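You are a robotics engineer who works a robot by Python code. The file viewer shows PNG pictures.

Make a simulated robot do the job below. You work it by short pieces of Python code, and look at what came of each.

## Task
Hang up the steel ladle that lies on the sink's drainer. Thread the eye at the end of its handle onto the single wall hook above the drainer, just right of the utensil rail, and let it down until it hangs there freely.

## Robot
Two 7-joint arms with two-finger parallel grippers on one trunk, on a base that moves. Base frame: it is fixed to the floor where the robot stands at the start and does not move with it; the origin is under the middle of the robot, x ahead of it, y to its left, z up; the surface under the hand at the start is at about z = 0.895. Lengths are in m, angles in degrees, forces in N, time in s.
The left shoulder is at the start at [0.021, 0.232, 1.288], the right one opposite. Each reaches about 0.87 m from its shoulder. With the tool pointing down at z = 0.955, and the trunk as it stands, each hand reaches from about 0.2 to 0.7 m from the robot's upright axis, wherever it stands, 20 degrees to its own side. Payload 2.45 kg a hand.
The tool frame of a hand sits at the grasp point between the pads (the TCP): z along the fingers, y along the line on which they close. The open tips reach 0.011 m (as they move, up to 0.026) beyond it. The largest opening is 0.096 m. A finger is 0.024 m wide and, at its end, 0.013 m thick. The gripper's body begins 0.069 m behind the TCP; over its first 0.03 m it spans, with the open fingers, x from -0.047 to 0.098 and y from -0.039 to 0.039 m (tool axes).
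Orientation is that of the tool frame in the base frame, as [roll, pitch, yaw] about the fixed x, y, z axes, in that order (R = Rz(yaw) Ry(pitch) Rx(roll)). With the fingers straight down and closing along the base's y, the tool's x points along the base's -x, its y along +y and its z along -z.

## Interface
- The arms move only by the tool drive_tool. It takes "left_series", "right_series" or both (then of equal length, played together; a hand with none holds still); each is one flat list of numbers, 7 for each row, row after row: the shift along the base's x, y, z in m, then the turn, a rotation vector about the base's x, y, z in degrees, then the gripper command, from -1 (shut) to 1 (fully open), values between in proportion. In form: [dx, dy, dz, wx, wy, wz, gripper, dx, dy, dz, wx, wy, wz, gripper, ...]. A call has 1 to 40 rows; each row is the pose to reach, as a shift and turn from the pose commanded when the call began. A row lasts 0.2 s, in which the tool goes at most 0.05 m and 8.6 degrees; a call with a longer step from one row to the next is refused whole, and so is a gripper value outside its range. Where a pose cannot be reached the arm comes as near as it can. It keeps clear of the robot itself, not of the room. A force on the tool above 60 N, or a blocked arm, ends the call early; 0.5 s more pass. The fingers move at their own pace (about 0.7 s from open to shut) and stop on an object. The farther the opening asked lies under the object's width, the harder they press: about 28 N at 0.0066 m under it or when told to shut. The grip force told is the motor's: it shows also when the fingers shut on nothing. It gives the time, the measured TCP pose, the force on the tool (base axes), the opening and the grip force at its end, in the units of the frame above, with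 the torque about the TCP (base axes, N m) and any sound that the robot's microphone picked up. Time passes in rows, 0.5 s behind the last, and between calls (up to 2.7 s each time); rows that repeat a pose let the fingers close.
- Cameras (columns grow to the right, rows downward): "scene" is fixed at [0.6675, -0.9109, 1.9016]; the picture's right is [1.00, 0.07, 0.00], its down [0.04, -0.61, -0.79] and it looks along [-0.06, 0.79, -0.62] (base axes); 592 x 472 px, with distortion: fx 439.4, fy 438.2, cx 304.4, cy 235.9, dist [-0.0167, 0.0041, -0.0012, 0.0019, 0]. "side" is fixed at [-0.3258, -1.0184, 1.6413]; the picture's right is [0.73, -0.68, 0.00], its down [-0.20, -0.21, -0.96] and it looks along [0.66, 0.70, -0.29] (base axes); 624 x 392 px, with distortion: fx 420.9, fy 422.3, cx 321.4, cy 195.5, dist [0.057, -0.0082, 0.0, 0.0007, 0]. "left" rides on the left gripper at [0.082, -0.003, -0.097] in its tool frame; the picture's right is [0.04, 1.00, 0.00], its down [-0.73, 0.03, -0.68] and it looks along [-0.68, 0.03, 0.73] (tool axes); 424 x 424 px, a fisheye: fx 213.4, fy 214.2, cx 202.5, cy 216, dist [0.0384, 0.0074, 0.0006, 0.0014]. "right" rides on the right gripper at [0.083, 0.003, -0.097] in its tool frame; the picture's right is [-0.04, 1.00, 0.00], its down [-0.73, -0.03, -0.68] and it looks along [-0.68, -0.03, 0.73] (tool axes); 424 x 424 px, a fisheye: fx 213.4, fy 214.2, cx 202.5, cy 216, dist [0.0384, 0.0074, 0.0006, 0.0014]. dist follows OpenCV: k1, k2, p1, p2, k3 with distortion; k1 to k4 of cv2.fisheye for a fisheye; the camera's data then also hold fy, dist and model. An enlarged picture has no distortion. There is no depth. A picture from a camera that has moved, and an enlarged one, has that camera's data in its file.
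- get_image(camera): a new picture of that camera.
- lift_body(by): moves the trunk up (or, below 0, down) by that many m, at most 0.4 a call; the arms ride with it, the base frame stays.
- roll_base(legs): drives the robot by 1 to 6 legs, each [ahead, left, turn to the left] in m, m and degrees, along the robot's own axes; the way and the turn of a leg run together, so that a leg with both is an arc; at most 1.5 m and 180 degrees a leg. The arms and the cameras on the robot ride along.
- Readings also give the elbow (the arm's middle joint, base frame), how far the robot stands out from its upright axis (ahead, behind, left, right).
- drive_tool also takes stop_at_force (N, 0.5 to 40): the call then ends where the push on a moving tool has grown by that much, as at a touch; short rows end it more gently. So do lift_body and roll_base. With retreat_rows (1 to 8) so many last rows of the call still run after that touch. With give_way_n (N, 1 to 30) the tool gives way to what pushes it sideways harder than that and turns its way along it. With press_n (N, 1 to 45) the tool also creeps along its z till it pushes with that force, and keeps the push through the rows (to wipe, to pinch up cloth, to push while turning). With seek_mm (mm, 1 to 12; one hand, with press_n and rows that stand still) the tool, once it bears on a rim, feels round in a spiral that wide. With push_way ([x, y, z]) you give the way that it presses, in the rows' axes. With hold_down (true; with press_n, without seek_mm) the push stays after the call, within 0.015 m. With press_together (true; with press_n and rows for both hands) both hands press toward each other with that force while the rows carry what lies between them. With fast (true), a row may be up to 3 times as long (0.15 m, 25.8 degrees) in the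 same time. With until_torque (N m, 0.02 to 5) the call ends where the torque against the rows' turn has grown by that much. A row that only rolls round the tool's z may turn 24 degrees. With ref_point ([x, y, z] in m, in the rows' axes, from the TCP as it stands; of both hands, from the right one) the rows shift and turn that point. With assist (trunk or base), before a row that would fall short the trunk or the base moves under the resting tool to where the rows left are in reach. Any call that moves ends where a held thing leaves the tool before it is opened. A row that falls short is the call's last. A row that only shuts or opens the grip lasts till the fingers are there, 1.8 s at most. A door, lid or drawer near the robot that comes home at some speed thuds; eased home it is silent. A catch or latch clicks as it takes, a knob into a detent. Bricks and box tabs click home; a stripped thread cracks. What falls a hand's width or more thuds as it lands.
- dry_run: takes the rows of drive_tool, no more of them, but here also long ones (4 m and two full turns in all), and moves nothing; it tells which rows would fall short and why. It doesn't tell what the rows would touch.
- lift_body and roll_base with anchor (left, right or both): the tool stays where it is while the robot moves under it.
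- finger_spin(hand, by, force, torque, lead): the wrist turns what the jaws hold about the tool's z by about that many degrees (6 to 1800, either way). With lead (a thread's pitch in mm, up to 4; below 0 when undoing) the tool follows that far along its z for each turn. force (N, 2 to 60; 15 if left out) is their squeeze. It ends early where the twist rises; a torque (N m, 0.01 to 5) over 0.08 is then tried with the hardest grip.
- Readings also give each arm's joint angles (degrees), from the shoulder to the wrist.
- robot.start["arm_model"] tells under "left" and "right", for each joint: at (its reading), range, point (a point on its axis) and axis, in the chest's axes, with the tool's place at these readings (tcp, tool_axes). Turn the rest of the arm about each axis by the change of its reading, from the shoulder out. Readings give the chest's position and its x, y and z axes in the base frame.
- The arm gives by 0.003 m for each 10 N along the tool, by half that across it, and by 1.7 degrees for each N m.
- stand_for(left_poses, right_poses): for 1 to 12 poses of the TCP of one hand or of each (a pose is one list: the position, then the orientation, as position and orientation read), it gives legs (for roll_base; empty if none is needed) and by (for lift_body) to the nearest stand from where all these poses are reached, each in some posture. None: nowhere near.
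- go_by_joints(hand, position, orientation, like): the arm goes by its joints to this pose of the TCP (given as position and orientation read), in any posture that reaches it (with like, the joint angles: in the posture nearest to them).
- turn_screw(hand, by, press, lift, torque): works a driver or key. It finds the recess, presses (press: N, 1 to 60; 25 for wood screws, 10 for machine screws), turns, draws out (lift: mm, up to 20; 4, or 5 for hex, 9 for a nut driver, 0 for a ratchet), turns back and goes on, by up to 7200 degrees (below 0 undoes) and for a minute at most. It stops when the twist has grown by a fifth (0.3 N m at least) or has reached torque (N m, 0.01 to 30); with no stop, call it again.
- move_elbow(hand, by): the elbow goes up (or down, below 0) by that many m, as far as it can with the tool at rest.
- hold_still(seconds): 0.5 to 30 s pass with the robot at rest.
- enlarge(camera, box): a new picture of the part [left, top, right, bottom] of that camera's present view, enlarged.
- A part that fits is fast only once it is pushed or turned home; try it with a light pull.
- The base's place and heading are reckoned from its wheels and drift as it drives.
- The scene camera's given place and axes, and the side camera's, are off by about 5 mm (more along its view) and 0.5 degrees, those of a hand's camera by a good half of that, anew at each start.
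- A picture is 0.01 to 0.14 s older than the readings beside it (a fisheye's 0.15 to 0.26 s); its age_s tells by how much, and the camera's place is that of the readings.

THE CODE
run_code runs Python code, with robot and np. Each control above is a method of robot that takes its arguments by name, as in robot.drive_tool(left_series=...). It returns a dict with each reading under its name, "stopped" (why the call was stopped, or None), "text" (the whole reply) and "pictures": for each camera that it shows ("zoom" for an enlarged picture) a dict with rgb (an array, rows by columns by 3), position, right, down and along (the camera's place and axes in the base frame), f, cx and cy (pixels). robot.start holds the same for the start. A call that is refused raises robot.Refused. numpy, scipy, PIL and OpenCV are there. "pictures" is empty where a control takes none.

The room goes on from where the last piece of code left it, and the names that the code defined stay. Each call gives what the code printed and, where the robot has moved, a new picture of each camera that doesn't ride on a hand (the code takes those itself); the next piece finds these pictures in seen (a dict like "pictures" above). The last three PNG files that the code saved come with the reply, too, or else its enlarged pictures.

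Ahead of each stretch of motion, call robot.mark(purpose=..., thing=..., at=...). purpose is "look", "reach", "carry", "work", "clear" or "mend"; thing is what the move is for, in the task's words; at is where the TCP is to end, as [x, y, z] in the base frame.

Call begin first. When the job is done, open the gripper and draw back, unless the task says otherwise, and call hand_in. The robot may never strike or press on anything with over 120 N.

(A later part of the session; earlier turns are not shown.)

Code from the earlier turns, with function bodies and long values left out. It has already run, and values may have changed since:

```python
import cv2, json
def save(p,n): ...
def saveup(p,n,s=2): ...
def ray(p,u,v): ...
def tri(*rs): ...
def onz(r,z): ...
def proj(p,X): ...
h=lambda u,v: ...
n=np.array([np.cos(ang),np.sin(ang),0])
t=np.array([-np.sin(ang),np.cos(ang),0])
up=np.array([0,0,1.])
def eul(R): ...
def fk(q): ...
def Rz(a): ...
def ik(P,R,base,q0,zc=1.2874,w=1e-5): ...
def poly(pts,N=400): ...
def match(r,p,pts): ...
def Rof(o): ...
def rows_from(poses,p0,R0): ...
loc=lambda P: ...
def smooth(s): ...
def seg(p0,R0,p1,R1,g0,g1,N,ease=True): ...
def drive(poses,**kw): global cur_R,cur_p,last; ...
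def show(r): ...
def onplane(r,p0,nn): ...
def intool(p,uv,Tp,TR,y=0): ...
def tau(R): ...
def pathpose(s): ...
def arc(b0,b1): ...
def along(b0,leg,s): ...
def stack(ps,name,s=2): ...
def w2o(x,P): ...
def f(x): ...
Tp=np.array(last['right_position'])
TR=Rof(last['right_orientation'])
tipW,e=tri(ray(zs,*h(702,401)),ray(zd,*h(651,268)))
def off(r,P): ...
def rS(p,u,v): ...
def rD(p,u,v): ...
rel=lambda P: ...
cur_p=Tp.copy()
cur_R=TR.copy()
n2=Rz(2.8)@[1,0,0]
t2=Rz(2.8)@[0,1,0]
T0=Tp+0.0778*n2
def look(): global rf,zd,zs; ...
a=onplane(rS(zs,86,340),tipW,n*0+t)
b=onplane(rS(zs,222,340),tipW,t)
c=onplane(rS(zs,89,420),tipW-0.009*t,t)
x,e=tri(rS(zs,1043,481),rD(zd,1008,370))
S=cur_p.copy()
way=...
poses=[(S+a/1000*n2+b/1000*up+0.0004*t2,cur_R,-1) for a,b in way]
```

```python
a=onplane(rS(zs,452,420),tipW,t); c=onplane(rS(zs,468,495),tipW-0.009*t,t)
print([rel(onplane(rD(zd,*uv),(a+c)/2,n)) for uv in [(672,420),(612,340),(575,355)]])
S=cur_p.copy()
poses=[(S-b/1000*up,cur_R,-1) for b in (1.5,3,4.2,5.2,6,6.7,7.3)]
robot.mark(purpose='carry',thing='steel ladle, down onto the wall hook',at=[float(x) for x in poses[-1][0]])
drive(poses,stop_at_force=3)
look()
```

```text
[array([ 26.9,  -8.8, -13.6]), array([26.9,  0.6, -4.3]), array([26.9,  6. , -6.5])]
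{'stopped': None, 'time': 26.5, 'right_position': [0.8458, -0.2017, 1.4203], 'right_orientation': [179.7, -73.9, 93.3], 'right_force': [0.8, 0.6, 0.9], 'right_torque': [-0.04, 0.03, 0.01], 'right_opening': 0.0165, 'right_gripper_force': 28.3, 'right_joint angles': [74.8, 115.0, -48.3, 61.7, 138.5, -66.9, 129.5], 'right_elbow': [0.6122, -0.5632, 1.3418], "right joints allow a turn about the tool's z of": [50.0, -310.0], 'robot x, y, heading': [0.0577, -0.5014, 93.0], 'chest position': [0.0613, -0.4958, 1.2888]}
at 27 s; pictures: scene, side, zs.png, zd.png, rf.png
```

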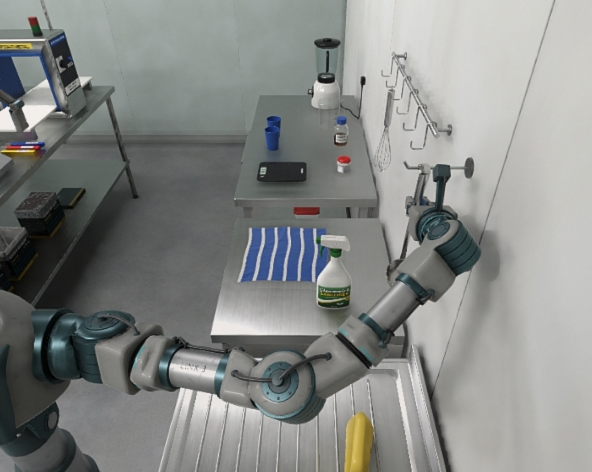

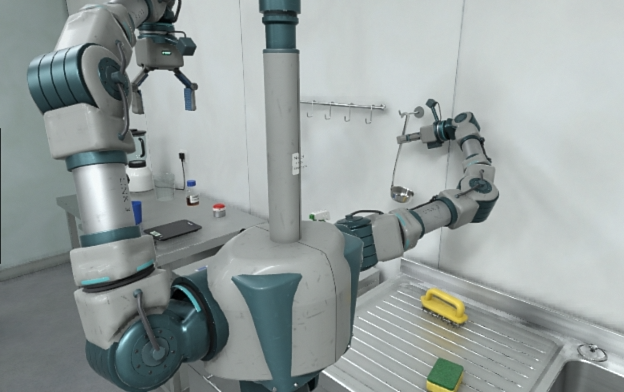

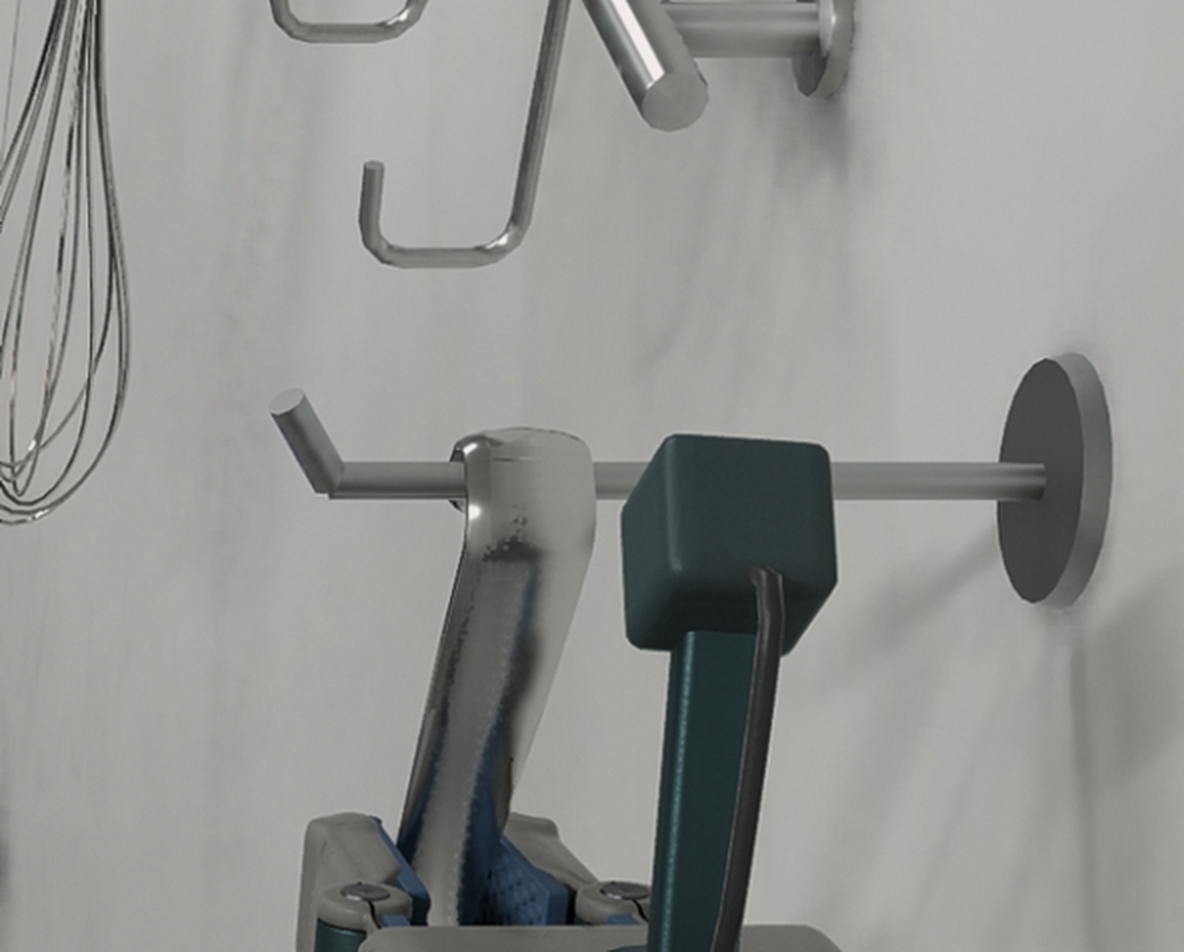

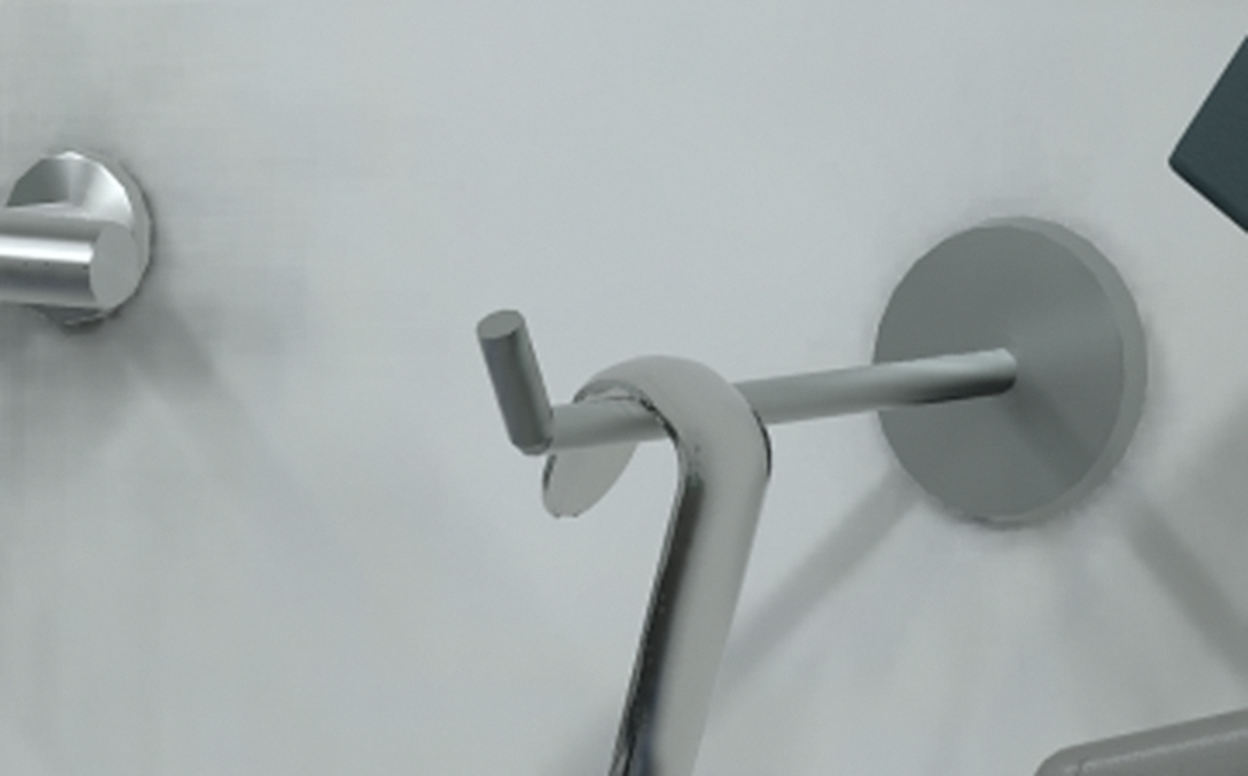

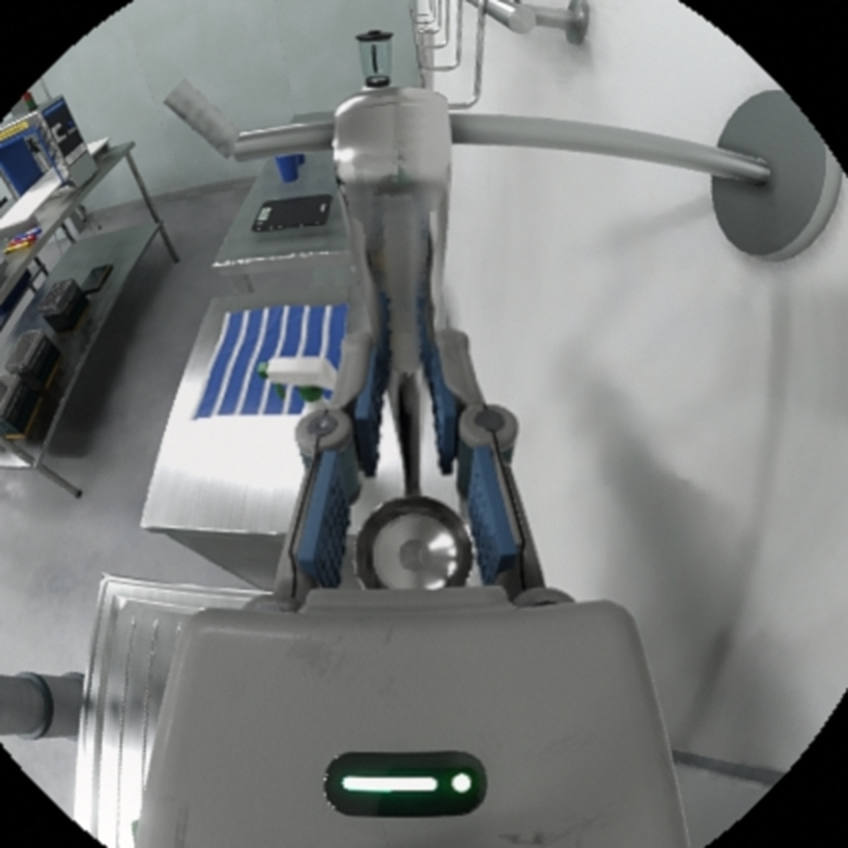

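```python
S=cur_p.copy()
way=[(0,0,-0.5),(0,0,-0.05),(6,0,0.15),(18,0,0.2),(35,2,0.3),(54,9,0.5),(72,24,0.8),(87,46,1),(98,72,1),(105,96,1),(109,113,1),(110,120,1)]
poses=[(S-a/1000*t2-b/1000*n2,cur_R,g) for a,b,g in way]
d=robot.dry_run(right_series=rows_from(poses,cur_p,cur_R)); print(d['text'])
if 'short' not in d['text']:
    robot.mark(purpose='clear',thing='steel ladle',at=[float(x) for x in poses[-1][0]])
    drive(poses)
    f1=robot.enlarge(camera='side',box=[330,90,490,215])['pictures']['zoom']
    f2=robot.enlarge(camera='side',box=[380,98,428,128])['pictures']['zoom']
    f3=robot.get_image(camera='right')['pictures']['right']
    saveup(f1,'f1.png');saveup(f2,'f2.png');saveup(f3,'f3.png')
```

```text
every row is in reach
{'stopped': None, 'time': 30.6, 'right_position': [0.7324, -0.3176, 1.4193], 'right_orientation': [-179.1, -73.6, 92.2], 'right_force': [-0.1, 0.0, -0.2], 'right_torque': [0.0, -0.01, 0.02], 'right_opening': 0.0962, 'right_gripper_force': 0.0, 'right_joint angles': [95.3, 136.7, -55.1, 94.6, 134.8, -68.4, 144.4], 'right_elbow': [0.554, -0.6852, 1.2845], "right joints allow a turn about the tool's z of": [40.0, -330.0], 'robot x, y, heading': [0.0577, -0.5014, 93.0], 'chest position': [0.0607, -0.4954, 1.2867]}
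at 31 s; pictures: scene, side, f1.png, f2.png, f3.png
```

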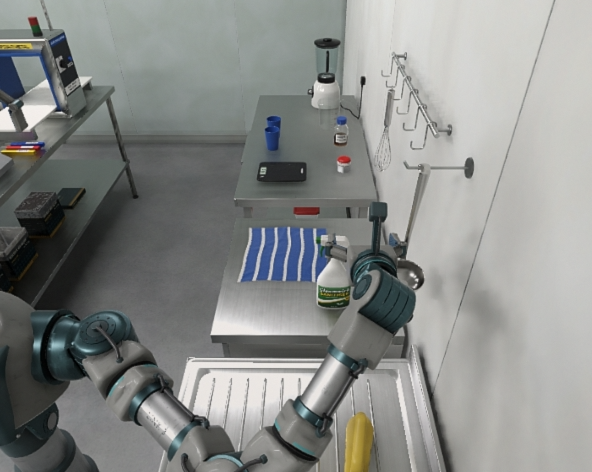

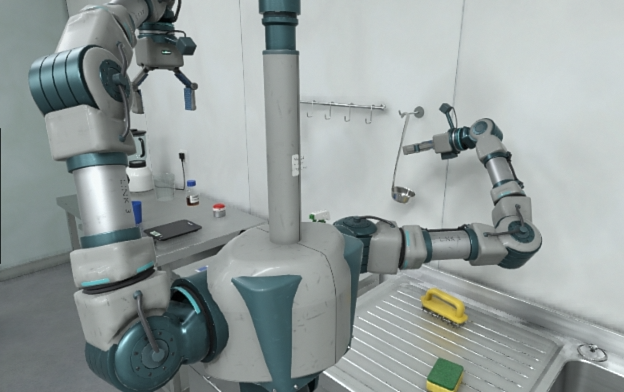

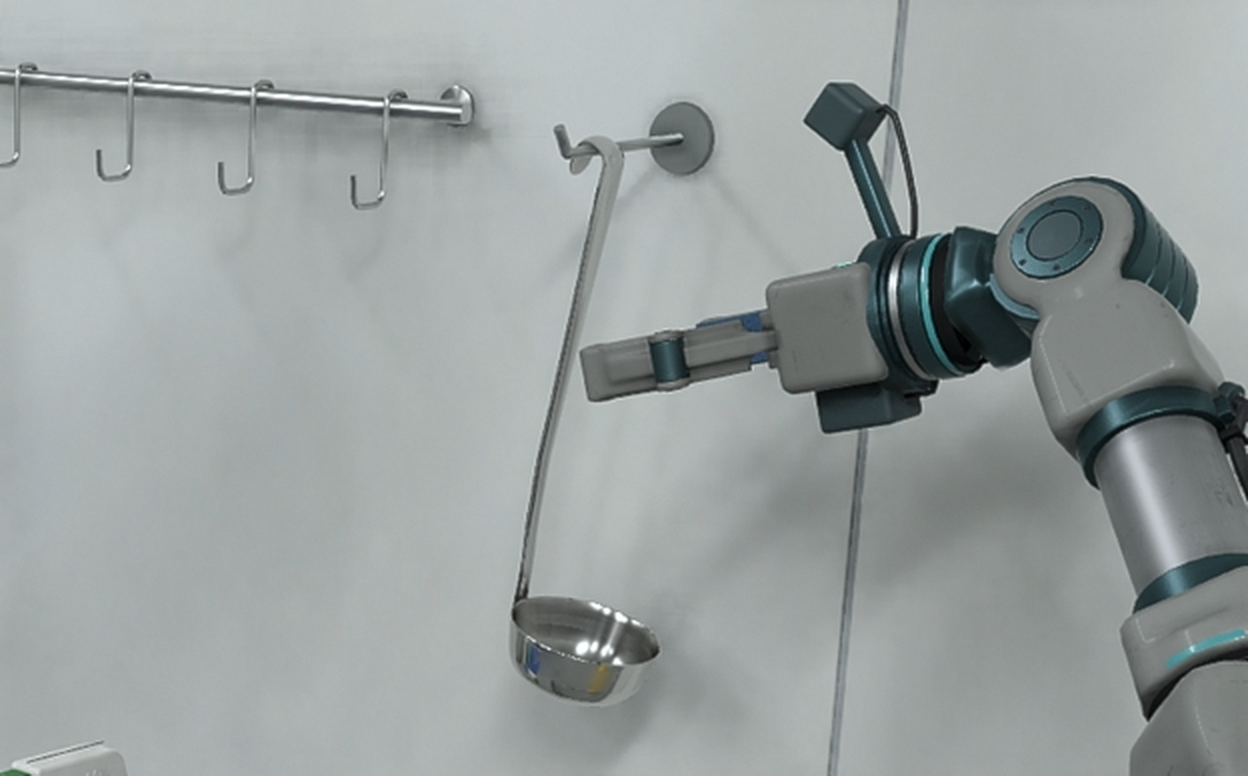

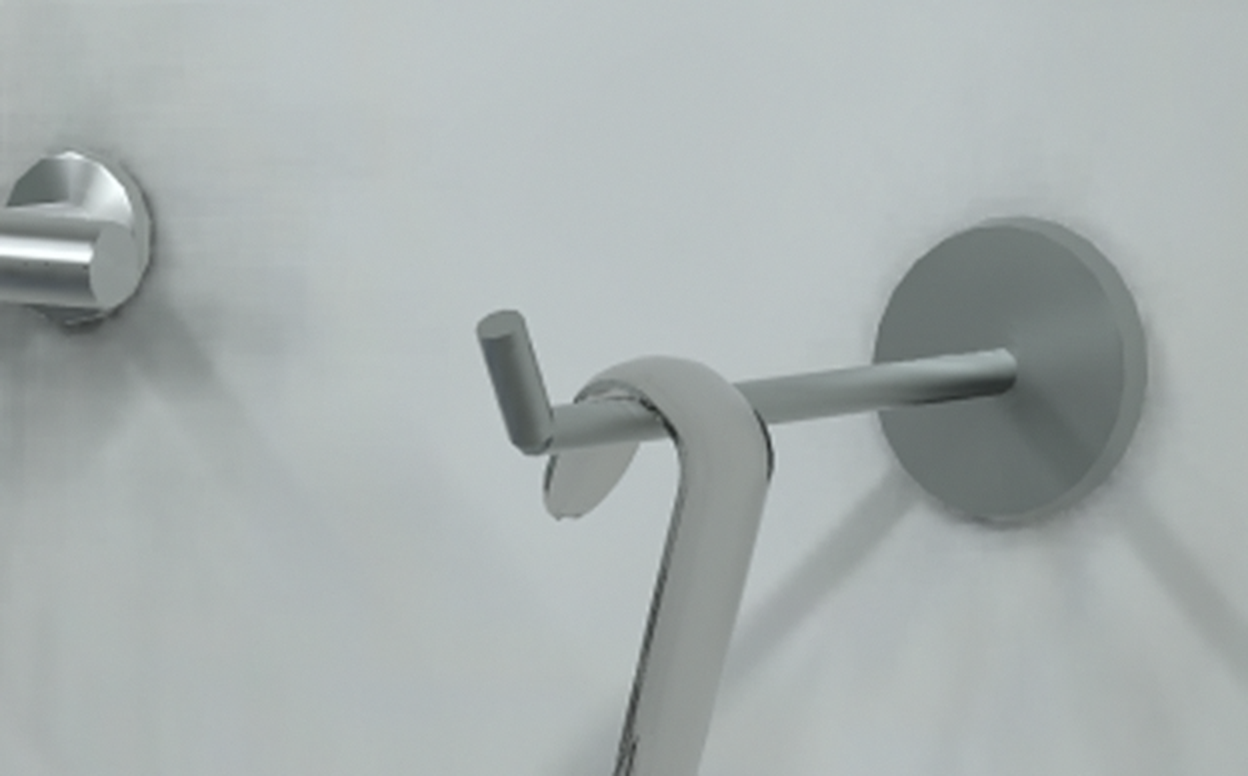

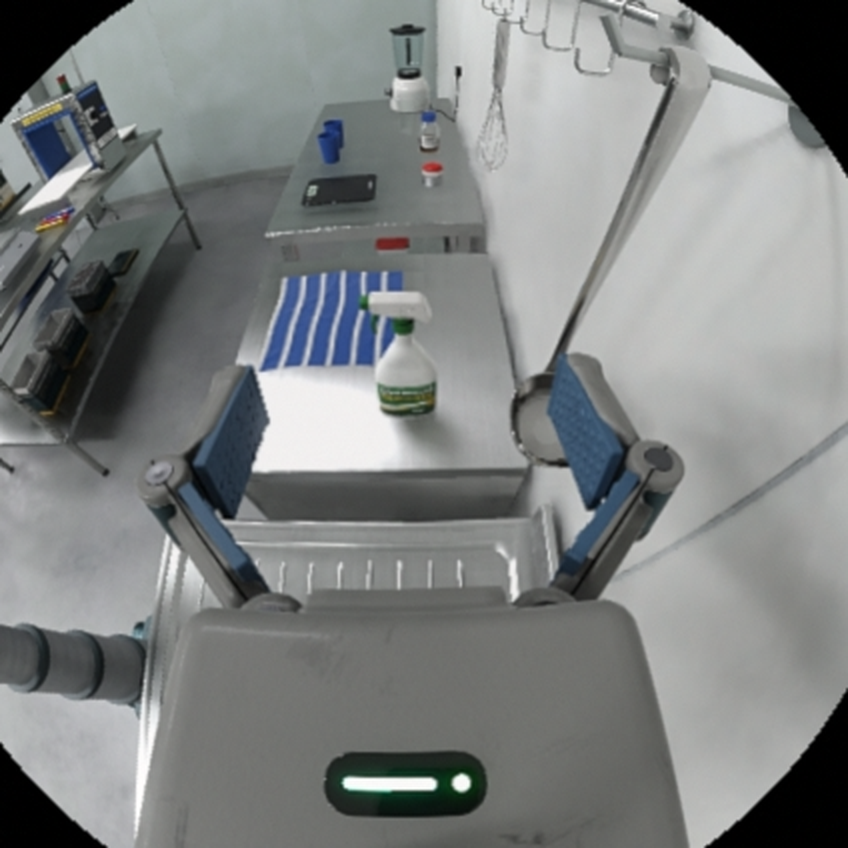

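```python
f4=robot.enlarge(camera='side',box=[330,90,490,215])['pictures']['zoom']
g=lambda p:cv2.cvtColor(p['rgb'][280:370,240:345],cv2.COLOR_RGB2GRAY).astype(np.float32)
print(cv2.phaseCorrelate(g(f1),g(f4)))
f5=robot.enlarge(camera='scene',box=[330,140,520,300])['pictures']['zoom']
save(f4,'f4.png');save(f5,'f5.png')
```

```text
((-0.02329339345610748, -0.013367516142785973), 0.9976340199694221)
at 31 s; pictures: f4.png, f5.png
```

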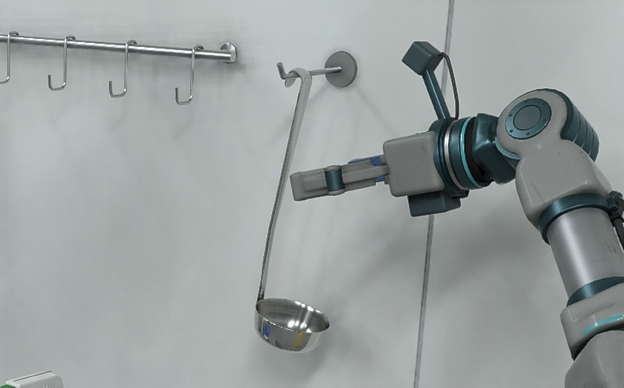

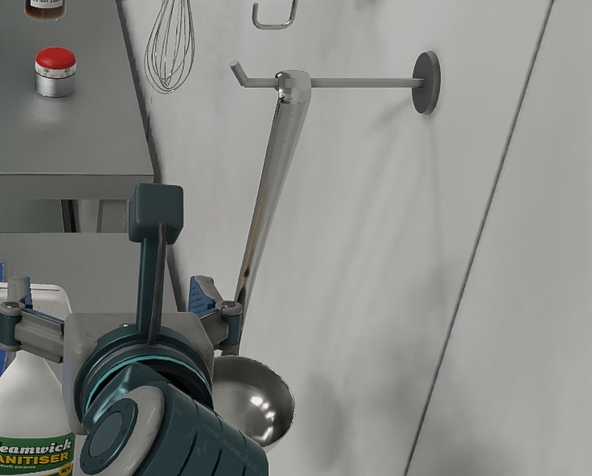

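Request:
hand_in()

```text
Handed in.
```

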